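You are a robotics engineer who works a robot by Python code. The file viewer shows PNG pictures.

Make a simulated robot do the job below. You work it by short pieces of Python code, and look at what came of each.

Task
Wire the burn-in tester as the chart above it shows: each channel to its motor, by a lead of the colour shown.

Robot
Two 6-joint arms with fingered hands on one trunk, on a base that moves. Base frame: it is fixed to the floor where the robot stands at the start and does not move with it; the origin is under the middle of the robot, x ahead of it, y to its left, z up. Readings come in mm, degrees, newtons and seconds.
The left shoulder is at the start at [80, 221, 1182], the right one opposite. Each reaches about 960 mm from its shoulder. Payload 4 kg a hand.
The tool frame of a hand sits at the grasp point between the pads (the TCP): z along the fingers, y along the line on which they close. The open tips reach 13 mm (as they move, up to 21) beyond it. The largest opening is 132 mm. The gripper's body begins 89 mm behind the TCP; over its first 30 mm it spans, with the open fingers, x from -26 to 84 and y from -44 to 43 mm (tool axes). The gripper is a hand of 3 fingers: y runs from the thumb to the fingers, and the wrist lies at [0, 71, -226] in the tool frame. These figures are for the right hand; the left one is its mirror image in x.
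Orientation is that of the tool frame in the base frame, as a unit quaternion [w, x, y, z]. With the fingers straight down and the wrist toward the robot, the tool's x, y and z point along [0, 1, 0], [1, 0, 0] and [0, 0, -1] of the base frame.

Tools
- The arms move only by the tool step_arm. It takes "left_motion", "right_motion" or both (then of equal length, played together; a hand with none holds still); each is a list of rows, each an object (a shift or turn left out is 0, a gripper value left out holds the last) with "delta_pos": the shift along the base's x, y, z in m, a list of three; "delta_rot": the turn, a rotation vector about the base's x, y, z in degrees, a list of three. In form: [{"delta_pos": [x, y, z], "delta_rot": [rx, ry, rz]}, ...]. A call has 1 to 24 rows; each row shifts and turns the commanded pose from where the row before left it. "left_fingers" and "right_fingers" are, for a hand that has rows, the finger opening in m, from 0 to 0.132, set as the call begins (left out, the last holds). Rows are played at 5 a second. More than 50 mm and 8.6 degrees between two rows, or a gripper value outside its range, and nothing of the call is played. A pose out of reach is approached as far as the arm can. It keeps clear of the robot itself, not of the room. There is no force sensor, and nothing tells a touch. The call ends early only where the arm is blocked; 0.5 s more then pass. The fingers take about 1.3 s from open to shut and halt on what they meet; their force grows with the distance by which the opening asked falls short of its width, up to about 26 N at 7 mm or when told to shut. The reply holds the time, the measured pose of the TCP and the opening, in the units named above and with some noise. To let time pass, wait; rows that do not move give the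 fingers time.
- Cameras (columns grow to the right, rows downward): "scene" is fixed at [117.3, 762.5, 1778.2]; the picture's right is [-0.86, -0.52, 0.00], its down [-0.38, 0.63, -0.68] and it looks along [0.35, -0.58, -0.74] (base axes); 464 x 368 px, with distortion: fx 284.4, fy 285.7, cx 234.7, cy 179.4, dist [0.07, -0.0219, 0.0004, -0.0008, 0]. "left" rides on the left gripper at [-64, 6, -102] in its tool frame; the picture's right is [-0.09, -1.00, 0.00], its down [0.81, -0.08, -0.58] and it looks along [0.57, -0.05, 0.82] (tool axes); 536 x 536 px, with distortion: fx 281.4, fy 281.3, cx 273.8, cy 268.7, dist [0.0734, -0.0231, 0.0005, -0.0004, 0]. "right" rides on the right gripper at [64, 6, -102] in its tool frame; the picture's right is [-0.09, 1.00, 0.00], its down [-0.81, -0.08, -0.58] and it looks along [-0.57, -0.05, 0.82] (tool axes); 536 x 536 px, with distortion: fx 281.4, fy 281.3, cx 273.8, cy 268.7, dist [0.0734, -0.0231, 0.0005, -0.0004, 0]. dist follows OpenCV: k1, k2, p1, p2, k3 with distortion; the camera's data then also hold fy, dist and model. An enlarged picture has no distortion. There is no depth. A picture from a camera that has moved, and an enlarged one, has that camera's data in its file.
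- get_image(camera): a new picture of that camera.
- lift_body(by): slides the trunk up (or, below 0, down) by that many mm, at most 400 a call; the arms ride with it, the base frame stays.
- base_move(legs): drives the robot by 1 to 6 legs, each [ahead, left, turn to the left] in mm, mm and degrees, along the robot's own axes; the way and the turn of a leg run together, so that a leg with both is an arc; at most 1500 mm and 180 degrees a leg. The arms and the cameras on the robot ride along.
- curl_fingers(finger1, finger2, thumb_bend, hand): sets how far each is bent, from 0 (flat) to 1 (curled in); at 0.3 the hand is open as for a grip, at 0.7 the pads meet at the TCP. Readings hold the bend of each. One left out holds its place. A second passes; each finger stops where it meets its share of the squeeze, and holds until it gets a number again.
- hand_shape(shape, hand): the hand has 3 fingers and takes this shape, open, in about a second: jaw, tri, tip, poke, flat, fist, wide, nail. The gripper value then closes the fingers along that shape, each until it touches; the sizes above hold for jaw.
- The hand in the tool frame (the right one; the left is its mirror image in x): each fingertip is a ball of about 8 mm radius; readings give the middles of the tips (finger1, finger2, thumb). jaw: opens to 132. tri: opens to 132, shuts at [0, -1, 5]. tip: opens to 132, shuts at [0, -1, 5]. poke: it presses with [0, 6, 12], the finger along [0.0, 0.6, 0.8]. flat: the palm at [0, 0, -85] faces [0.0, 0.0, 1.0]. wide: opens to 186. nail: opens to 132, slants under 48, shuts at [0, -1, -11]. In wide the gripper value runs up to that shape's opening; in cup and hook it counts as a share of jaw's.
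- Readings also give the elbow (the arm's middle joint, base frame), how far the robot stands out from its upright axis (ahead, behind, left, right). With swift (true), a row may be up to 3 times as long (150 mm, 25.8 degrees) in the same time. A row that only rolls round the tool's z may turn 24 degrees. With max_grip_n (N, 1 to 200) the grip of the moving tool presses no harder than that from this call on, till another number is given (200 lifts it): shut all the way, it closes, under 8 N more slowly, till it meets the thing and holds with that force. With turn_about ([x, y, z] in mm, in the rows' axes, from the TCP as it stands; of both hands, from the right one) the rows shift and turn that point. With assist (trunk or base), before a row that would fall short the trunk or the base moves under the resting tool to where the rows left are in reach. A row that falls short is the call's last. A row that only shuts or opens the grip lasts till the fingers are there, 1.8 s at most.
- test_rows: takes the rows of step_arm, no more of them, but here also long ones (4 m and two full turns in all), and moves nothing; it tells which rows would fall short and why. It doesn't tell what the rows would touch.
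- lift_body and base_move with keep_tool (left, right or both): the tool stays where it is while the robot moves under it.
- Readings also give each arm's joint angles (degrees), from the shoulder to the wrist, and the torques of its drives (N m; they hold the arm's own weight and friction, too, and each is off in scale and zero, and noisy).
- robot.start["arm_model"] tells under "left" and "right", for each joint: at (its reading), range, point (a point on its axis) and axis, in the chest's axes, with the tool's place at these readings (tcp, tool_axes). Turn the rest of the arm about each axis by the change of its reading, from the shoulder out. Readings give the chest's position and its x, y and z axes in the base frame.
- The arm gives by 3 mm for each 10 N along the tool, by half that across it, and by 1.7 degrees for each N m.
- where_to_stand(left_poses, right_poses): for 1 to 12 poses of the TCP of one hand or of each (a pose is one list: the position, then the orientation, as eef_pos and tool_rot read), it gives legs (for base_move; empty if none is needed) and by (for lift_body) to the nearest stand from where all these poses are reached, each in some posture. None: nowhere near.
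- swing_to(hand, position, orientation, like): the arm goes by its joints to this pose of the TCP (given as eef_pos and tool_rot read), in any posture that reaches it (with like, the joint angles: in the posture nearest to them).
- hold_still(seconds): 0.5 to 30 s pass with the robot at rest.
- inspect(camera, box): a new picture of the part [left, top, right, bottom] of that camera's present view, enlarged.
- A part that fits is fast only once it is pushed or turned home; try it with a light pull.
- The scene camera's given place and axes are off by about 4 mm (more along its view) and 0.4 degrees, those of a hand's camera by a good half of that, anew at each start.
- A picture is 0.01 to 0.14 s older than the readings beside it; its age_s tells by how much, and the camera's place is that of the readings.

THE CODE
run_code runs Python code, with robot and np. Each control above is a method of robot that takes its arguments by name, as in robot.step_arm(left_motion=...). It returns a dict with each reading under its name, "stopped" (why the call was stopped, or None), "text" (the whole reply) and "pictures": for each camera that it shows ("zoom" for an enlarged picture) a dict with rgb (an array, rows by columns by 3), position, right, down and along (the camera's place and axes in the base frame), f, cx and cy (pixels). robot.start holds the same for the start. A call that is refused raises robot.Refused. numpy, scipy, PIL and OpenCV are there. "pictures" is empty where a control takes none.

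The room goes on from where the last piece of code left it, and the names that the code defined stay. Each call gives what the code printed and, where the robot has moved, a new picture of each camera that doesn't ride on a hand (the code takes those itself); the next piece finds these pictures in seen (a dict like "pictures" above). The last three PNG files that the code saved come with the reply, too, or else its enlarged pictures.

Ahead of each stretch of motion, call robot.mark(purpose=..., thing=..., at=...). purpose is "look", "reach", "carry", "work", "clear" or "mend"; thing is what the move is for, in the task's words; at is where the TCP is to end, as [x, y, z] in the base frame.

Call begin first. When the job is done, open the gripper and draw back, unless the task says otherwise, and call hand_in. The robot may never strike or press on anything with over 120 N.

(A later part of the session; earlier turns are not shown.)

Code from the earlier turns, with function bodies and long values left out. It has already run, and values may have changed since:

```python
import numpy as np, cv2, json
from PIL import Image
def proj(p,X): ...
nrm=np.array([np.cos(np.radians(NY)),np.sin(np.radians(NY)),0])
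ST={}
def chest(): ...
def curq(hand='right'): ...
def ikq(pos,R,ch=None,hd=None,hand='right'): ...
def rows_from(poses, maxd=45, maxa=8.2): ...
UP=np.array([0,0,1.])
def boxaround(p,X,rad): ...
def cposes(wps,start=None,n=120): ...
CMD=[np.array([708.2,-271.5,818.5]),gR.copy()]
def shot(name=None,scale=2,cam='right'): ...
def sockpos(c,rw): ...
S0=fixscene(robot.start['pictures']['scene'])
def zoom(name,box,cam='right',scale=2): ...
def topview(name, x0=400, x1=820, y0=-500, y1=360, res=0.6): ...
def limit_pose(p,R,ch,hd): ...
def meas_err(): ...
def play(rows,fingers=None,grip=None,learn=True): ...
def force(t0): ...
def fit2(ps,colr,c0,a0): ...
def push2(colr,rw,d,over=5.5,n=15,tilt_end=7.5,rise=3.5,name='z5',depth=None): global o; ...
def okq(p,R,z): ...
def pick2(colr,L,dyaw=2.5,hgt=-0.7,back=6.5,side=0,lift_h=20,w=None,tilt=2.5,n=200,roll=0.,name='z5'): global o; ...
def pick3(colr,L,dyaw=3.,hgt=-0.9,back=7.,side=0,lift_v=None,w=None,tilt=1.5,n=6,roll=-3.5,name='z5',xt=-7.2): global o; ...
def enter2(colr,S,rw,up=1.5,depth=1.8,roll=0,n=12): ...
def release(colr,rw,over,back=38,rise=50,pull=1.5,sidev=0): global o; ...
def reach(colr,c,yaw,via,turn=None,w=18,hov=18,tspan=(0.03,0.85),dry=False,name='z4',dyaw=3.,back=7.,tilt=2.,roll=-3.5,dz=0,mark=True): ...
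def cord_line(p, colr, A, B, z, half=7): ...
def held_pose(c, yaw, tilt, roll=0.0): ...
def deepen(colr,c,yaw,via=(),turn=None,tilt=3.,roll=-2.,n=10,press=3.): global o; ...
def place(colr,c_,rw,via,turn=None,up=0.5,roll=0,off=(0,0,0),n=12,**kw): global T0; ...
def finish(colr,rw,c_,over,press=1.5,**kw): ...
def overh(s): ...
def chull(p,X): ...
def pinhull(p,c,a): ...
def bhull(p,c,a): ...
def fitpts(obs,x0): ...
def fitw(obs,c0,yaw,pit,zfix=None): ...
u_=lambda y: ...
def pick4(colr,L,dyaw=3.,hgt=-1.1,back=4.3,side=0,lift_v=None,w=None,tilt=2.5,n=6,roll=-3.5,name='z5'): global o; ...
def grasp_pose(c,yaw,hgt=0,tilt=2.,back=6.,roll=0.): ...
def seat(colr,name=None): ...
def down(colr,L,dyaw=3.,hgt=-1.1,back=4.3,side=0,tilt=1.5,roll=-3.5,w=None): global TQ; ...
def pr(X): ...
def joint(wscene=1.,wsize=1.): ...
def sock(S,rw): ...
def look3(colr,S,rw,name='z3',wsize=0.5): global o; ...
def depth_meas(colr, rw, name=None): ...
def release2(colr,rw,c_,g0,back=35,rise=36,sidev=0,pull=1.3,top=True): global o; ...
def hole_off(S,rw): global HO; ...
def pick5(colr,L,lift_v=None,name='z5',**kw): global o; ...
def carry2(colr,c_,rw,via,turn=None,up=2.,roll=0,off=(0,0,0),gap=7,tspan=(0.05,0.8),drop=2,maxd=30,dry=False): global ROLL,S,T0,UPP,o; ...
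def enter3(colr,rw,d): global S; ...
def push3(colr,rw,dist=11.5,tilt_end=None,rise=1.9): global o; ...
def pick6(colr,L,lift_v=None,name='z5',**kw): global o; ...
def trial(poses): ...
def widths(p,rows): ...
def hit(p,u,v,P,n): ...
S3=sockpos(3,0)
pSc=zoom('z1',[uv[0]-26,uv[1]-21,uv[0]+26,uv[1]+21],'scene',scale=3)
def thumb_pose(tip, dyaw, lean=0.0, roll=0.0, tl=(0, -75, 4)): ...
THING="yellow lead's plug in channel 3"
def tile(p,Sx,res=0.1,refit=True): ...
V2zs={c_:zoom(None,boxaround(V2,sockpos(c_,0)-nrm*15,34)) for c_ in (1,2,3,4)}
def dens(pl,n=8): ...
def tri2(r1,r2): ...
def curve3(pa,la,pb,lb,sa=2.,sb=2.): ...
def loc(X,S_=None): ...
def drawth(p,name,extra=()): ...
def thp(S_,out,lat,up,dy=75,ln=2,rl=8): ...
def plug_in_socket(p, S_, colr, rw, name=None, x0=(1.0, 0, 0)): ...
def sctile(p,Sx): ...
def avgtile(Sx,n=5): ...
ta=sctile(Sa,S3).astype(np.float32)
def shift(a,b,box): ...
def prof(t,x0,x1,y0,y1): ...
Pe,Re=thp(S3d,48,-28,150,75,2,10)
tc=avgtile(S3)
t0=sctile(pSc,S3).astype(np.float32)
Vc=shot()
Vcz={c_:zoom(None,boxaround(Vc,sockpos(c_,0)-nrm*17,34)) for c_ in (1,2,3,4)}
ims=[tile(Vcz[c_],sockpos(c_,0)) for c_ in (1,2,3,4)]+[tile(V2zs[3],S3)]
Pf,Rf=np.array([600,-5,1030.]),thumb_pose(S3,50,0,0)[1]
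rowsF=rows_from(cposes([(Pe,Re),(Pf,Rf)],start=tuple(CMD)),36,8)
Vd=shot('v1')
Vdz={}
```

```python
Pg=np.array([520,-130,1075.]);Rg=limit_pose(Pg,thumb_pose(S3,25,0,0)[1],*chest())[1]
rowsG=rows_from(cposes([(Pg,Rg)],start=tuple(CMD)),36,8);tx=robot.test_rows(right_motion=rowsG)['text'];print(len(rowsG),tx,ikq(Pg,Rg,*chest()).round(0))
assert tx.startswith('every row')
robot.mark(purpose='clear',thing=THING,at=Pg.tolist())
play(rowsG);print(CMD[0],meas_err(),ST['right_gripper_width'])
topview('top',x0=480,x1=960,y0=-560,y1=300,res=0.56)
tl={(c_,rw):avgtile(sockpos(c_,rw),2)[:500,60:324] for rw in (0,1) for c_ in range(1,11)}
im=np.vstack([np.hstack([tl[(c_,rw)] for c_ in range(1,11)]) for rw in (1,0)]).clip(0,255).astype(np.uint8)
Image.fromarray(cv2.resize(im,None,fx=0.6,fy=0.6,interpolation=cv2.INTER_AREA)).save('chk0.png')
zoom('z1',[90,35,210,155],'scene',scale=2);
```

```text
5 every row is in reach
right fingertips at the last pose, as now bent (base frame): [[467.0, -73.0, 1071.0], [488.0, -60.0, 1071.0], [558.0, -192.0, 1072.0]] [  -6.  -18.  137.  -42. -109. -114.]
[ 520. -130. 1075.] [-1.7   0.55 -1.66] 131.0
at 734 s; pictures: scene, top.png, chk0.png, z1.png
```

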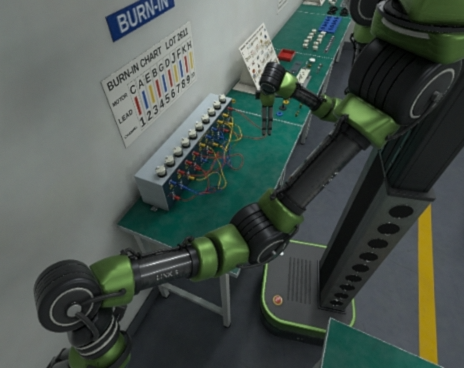

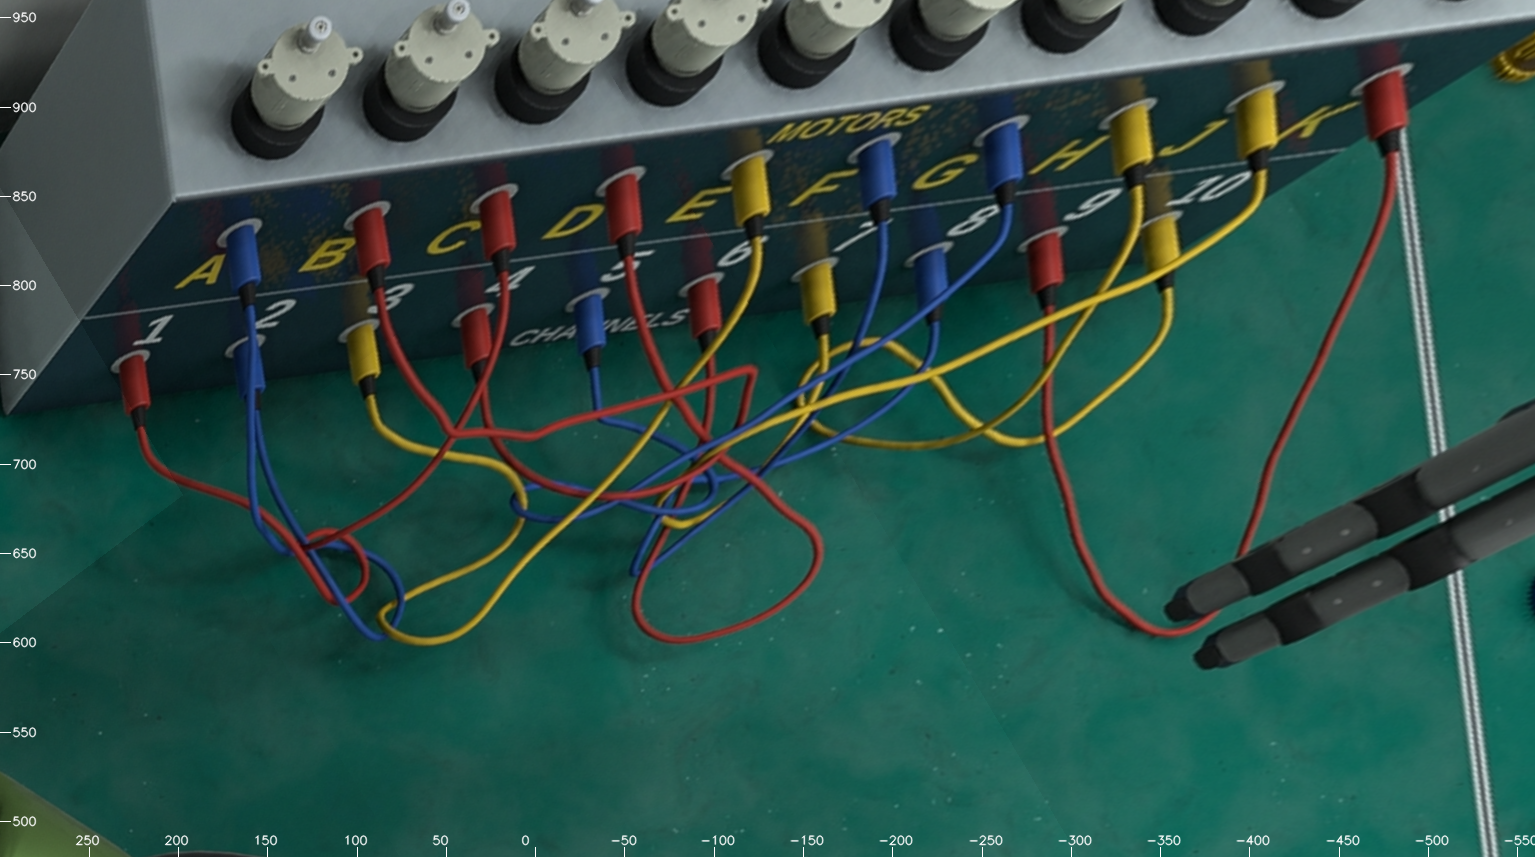

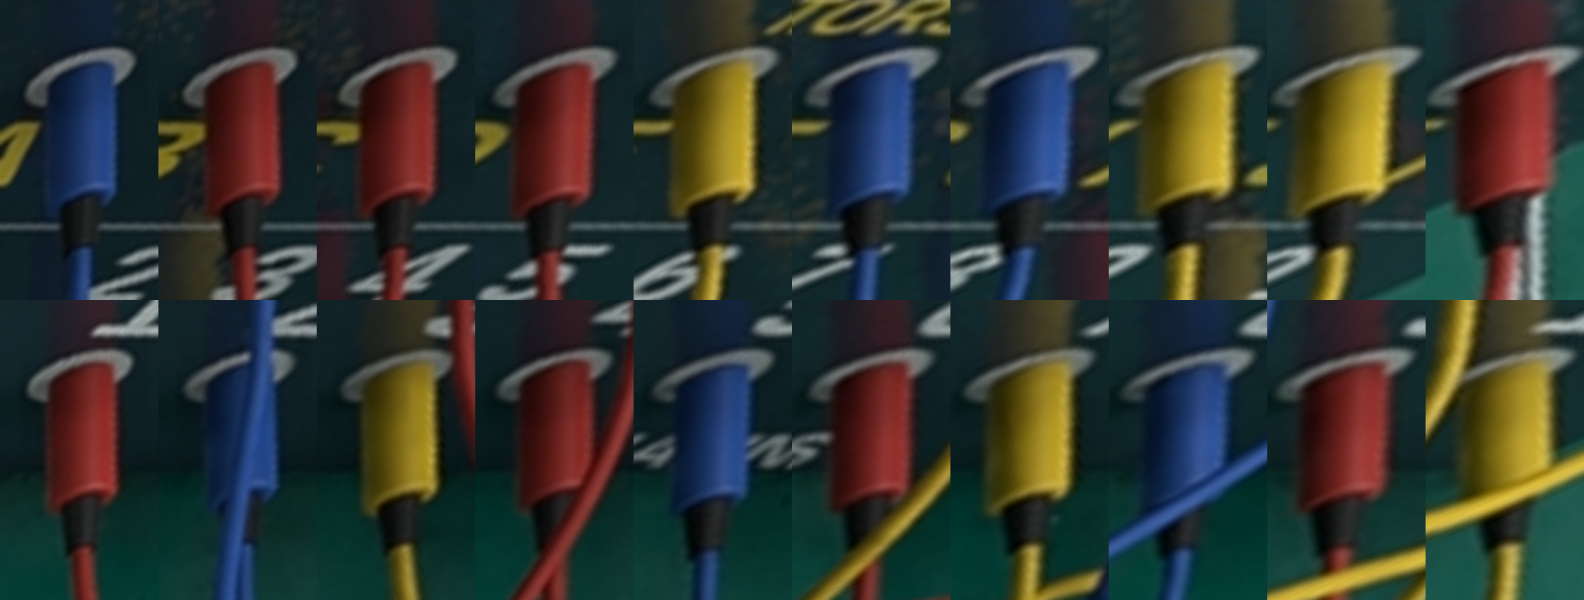

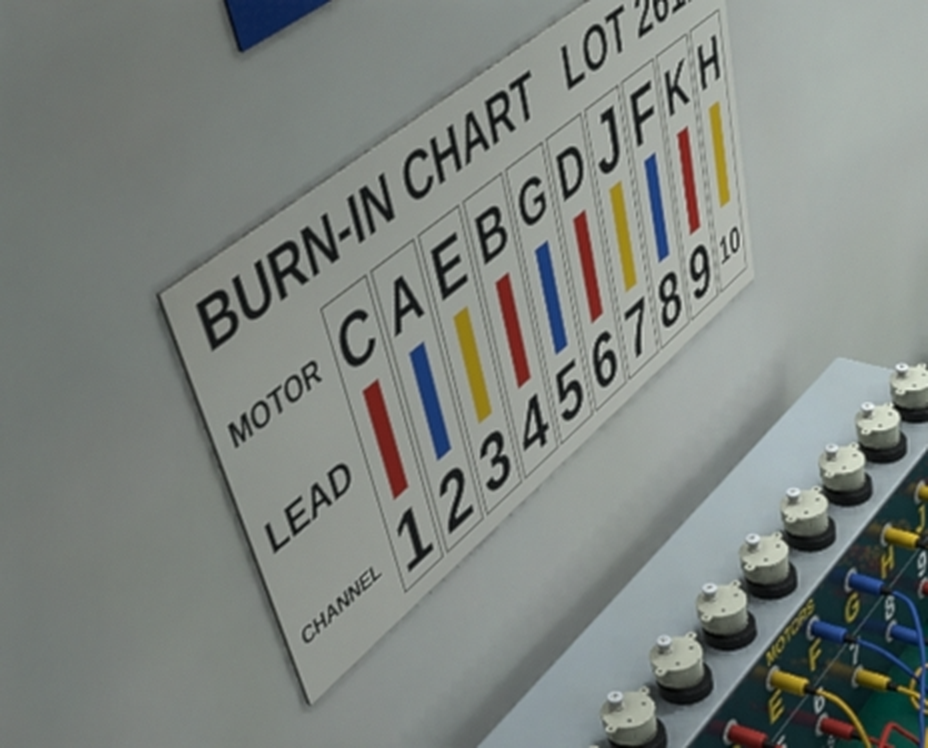

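```python
Vg=shot('v1')
Xt=sockpos(5,0)-nrm*105+UP*0
zoom('z2',boxaround(Vg,Xt,105))
uv=proj(S0,Xt)[0];zoom('z1',[uv[0]-22,uv[1]-18,uv[0]+22,uv[1]+18],'scene',scale=3);
```

```text
at 734 s; pictures: v1.png, z2.png, z1.png
```

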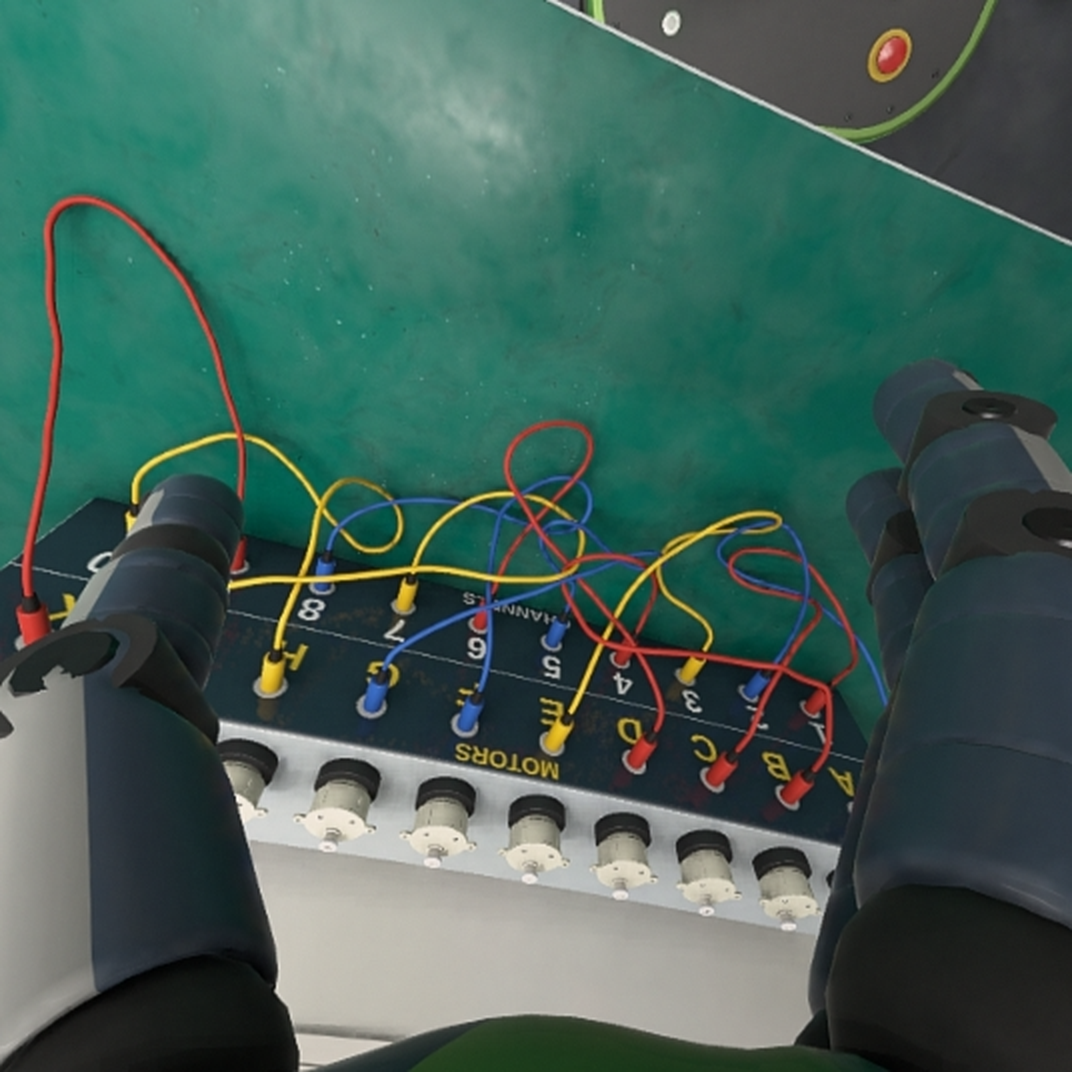

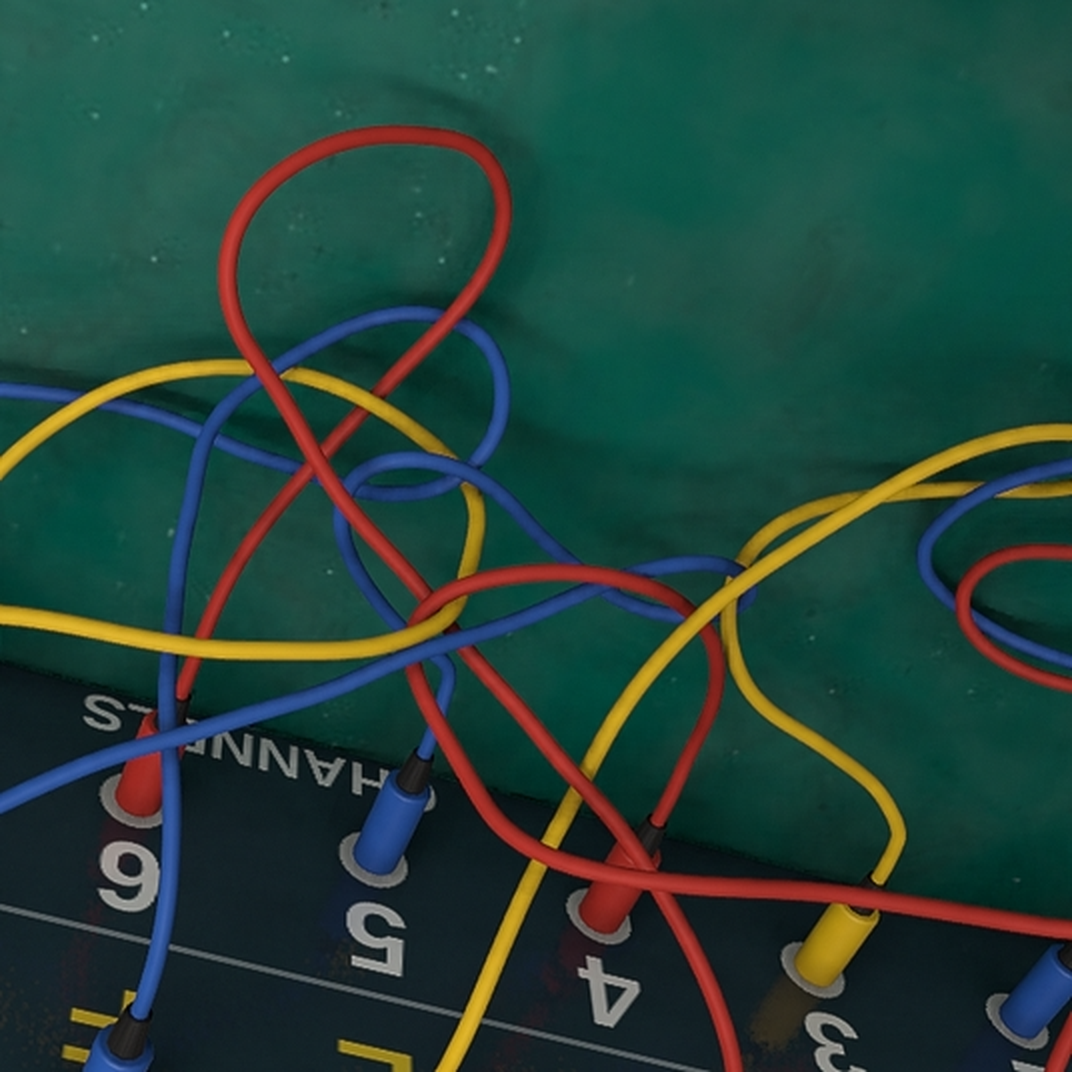

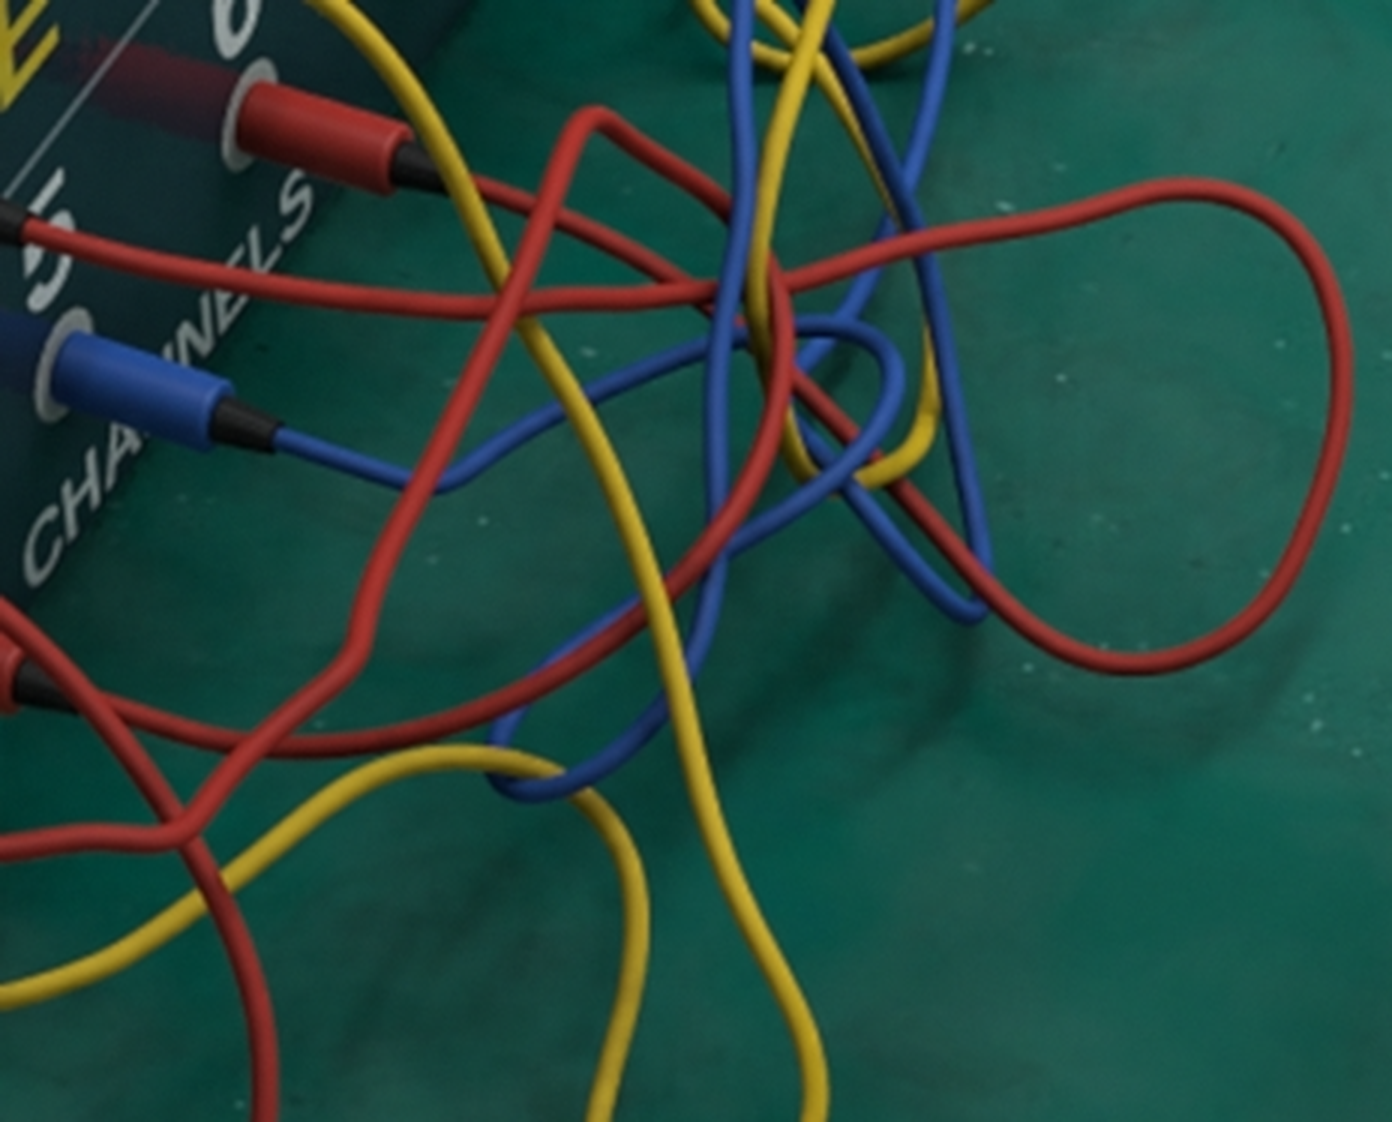

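Request:
hand_in()

```text
Handed in.
```

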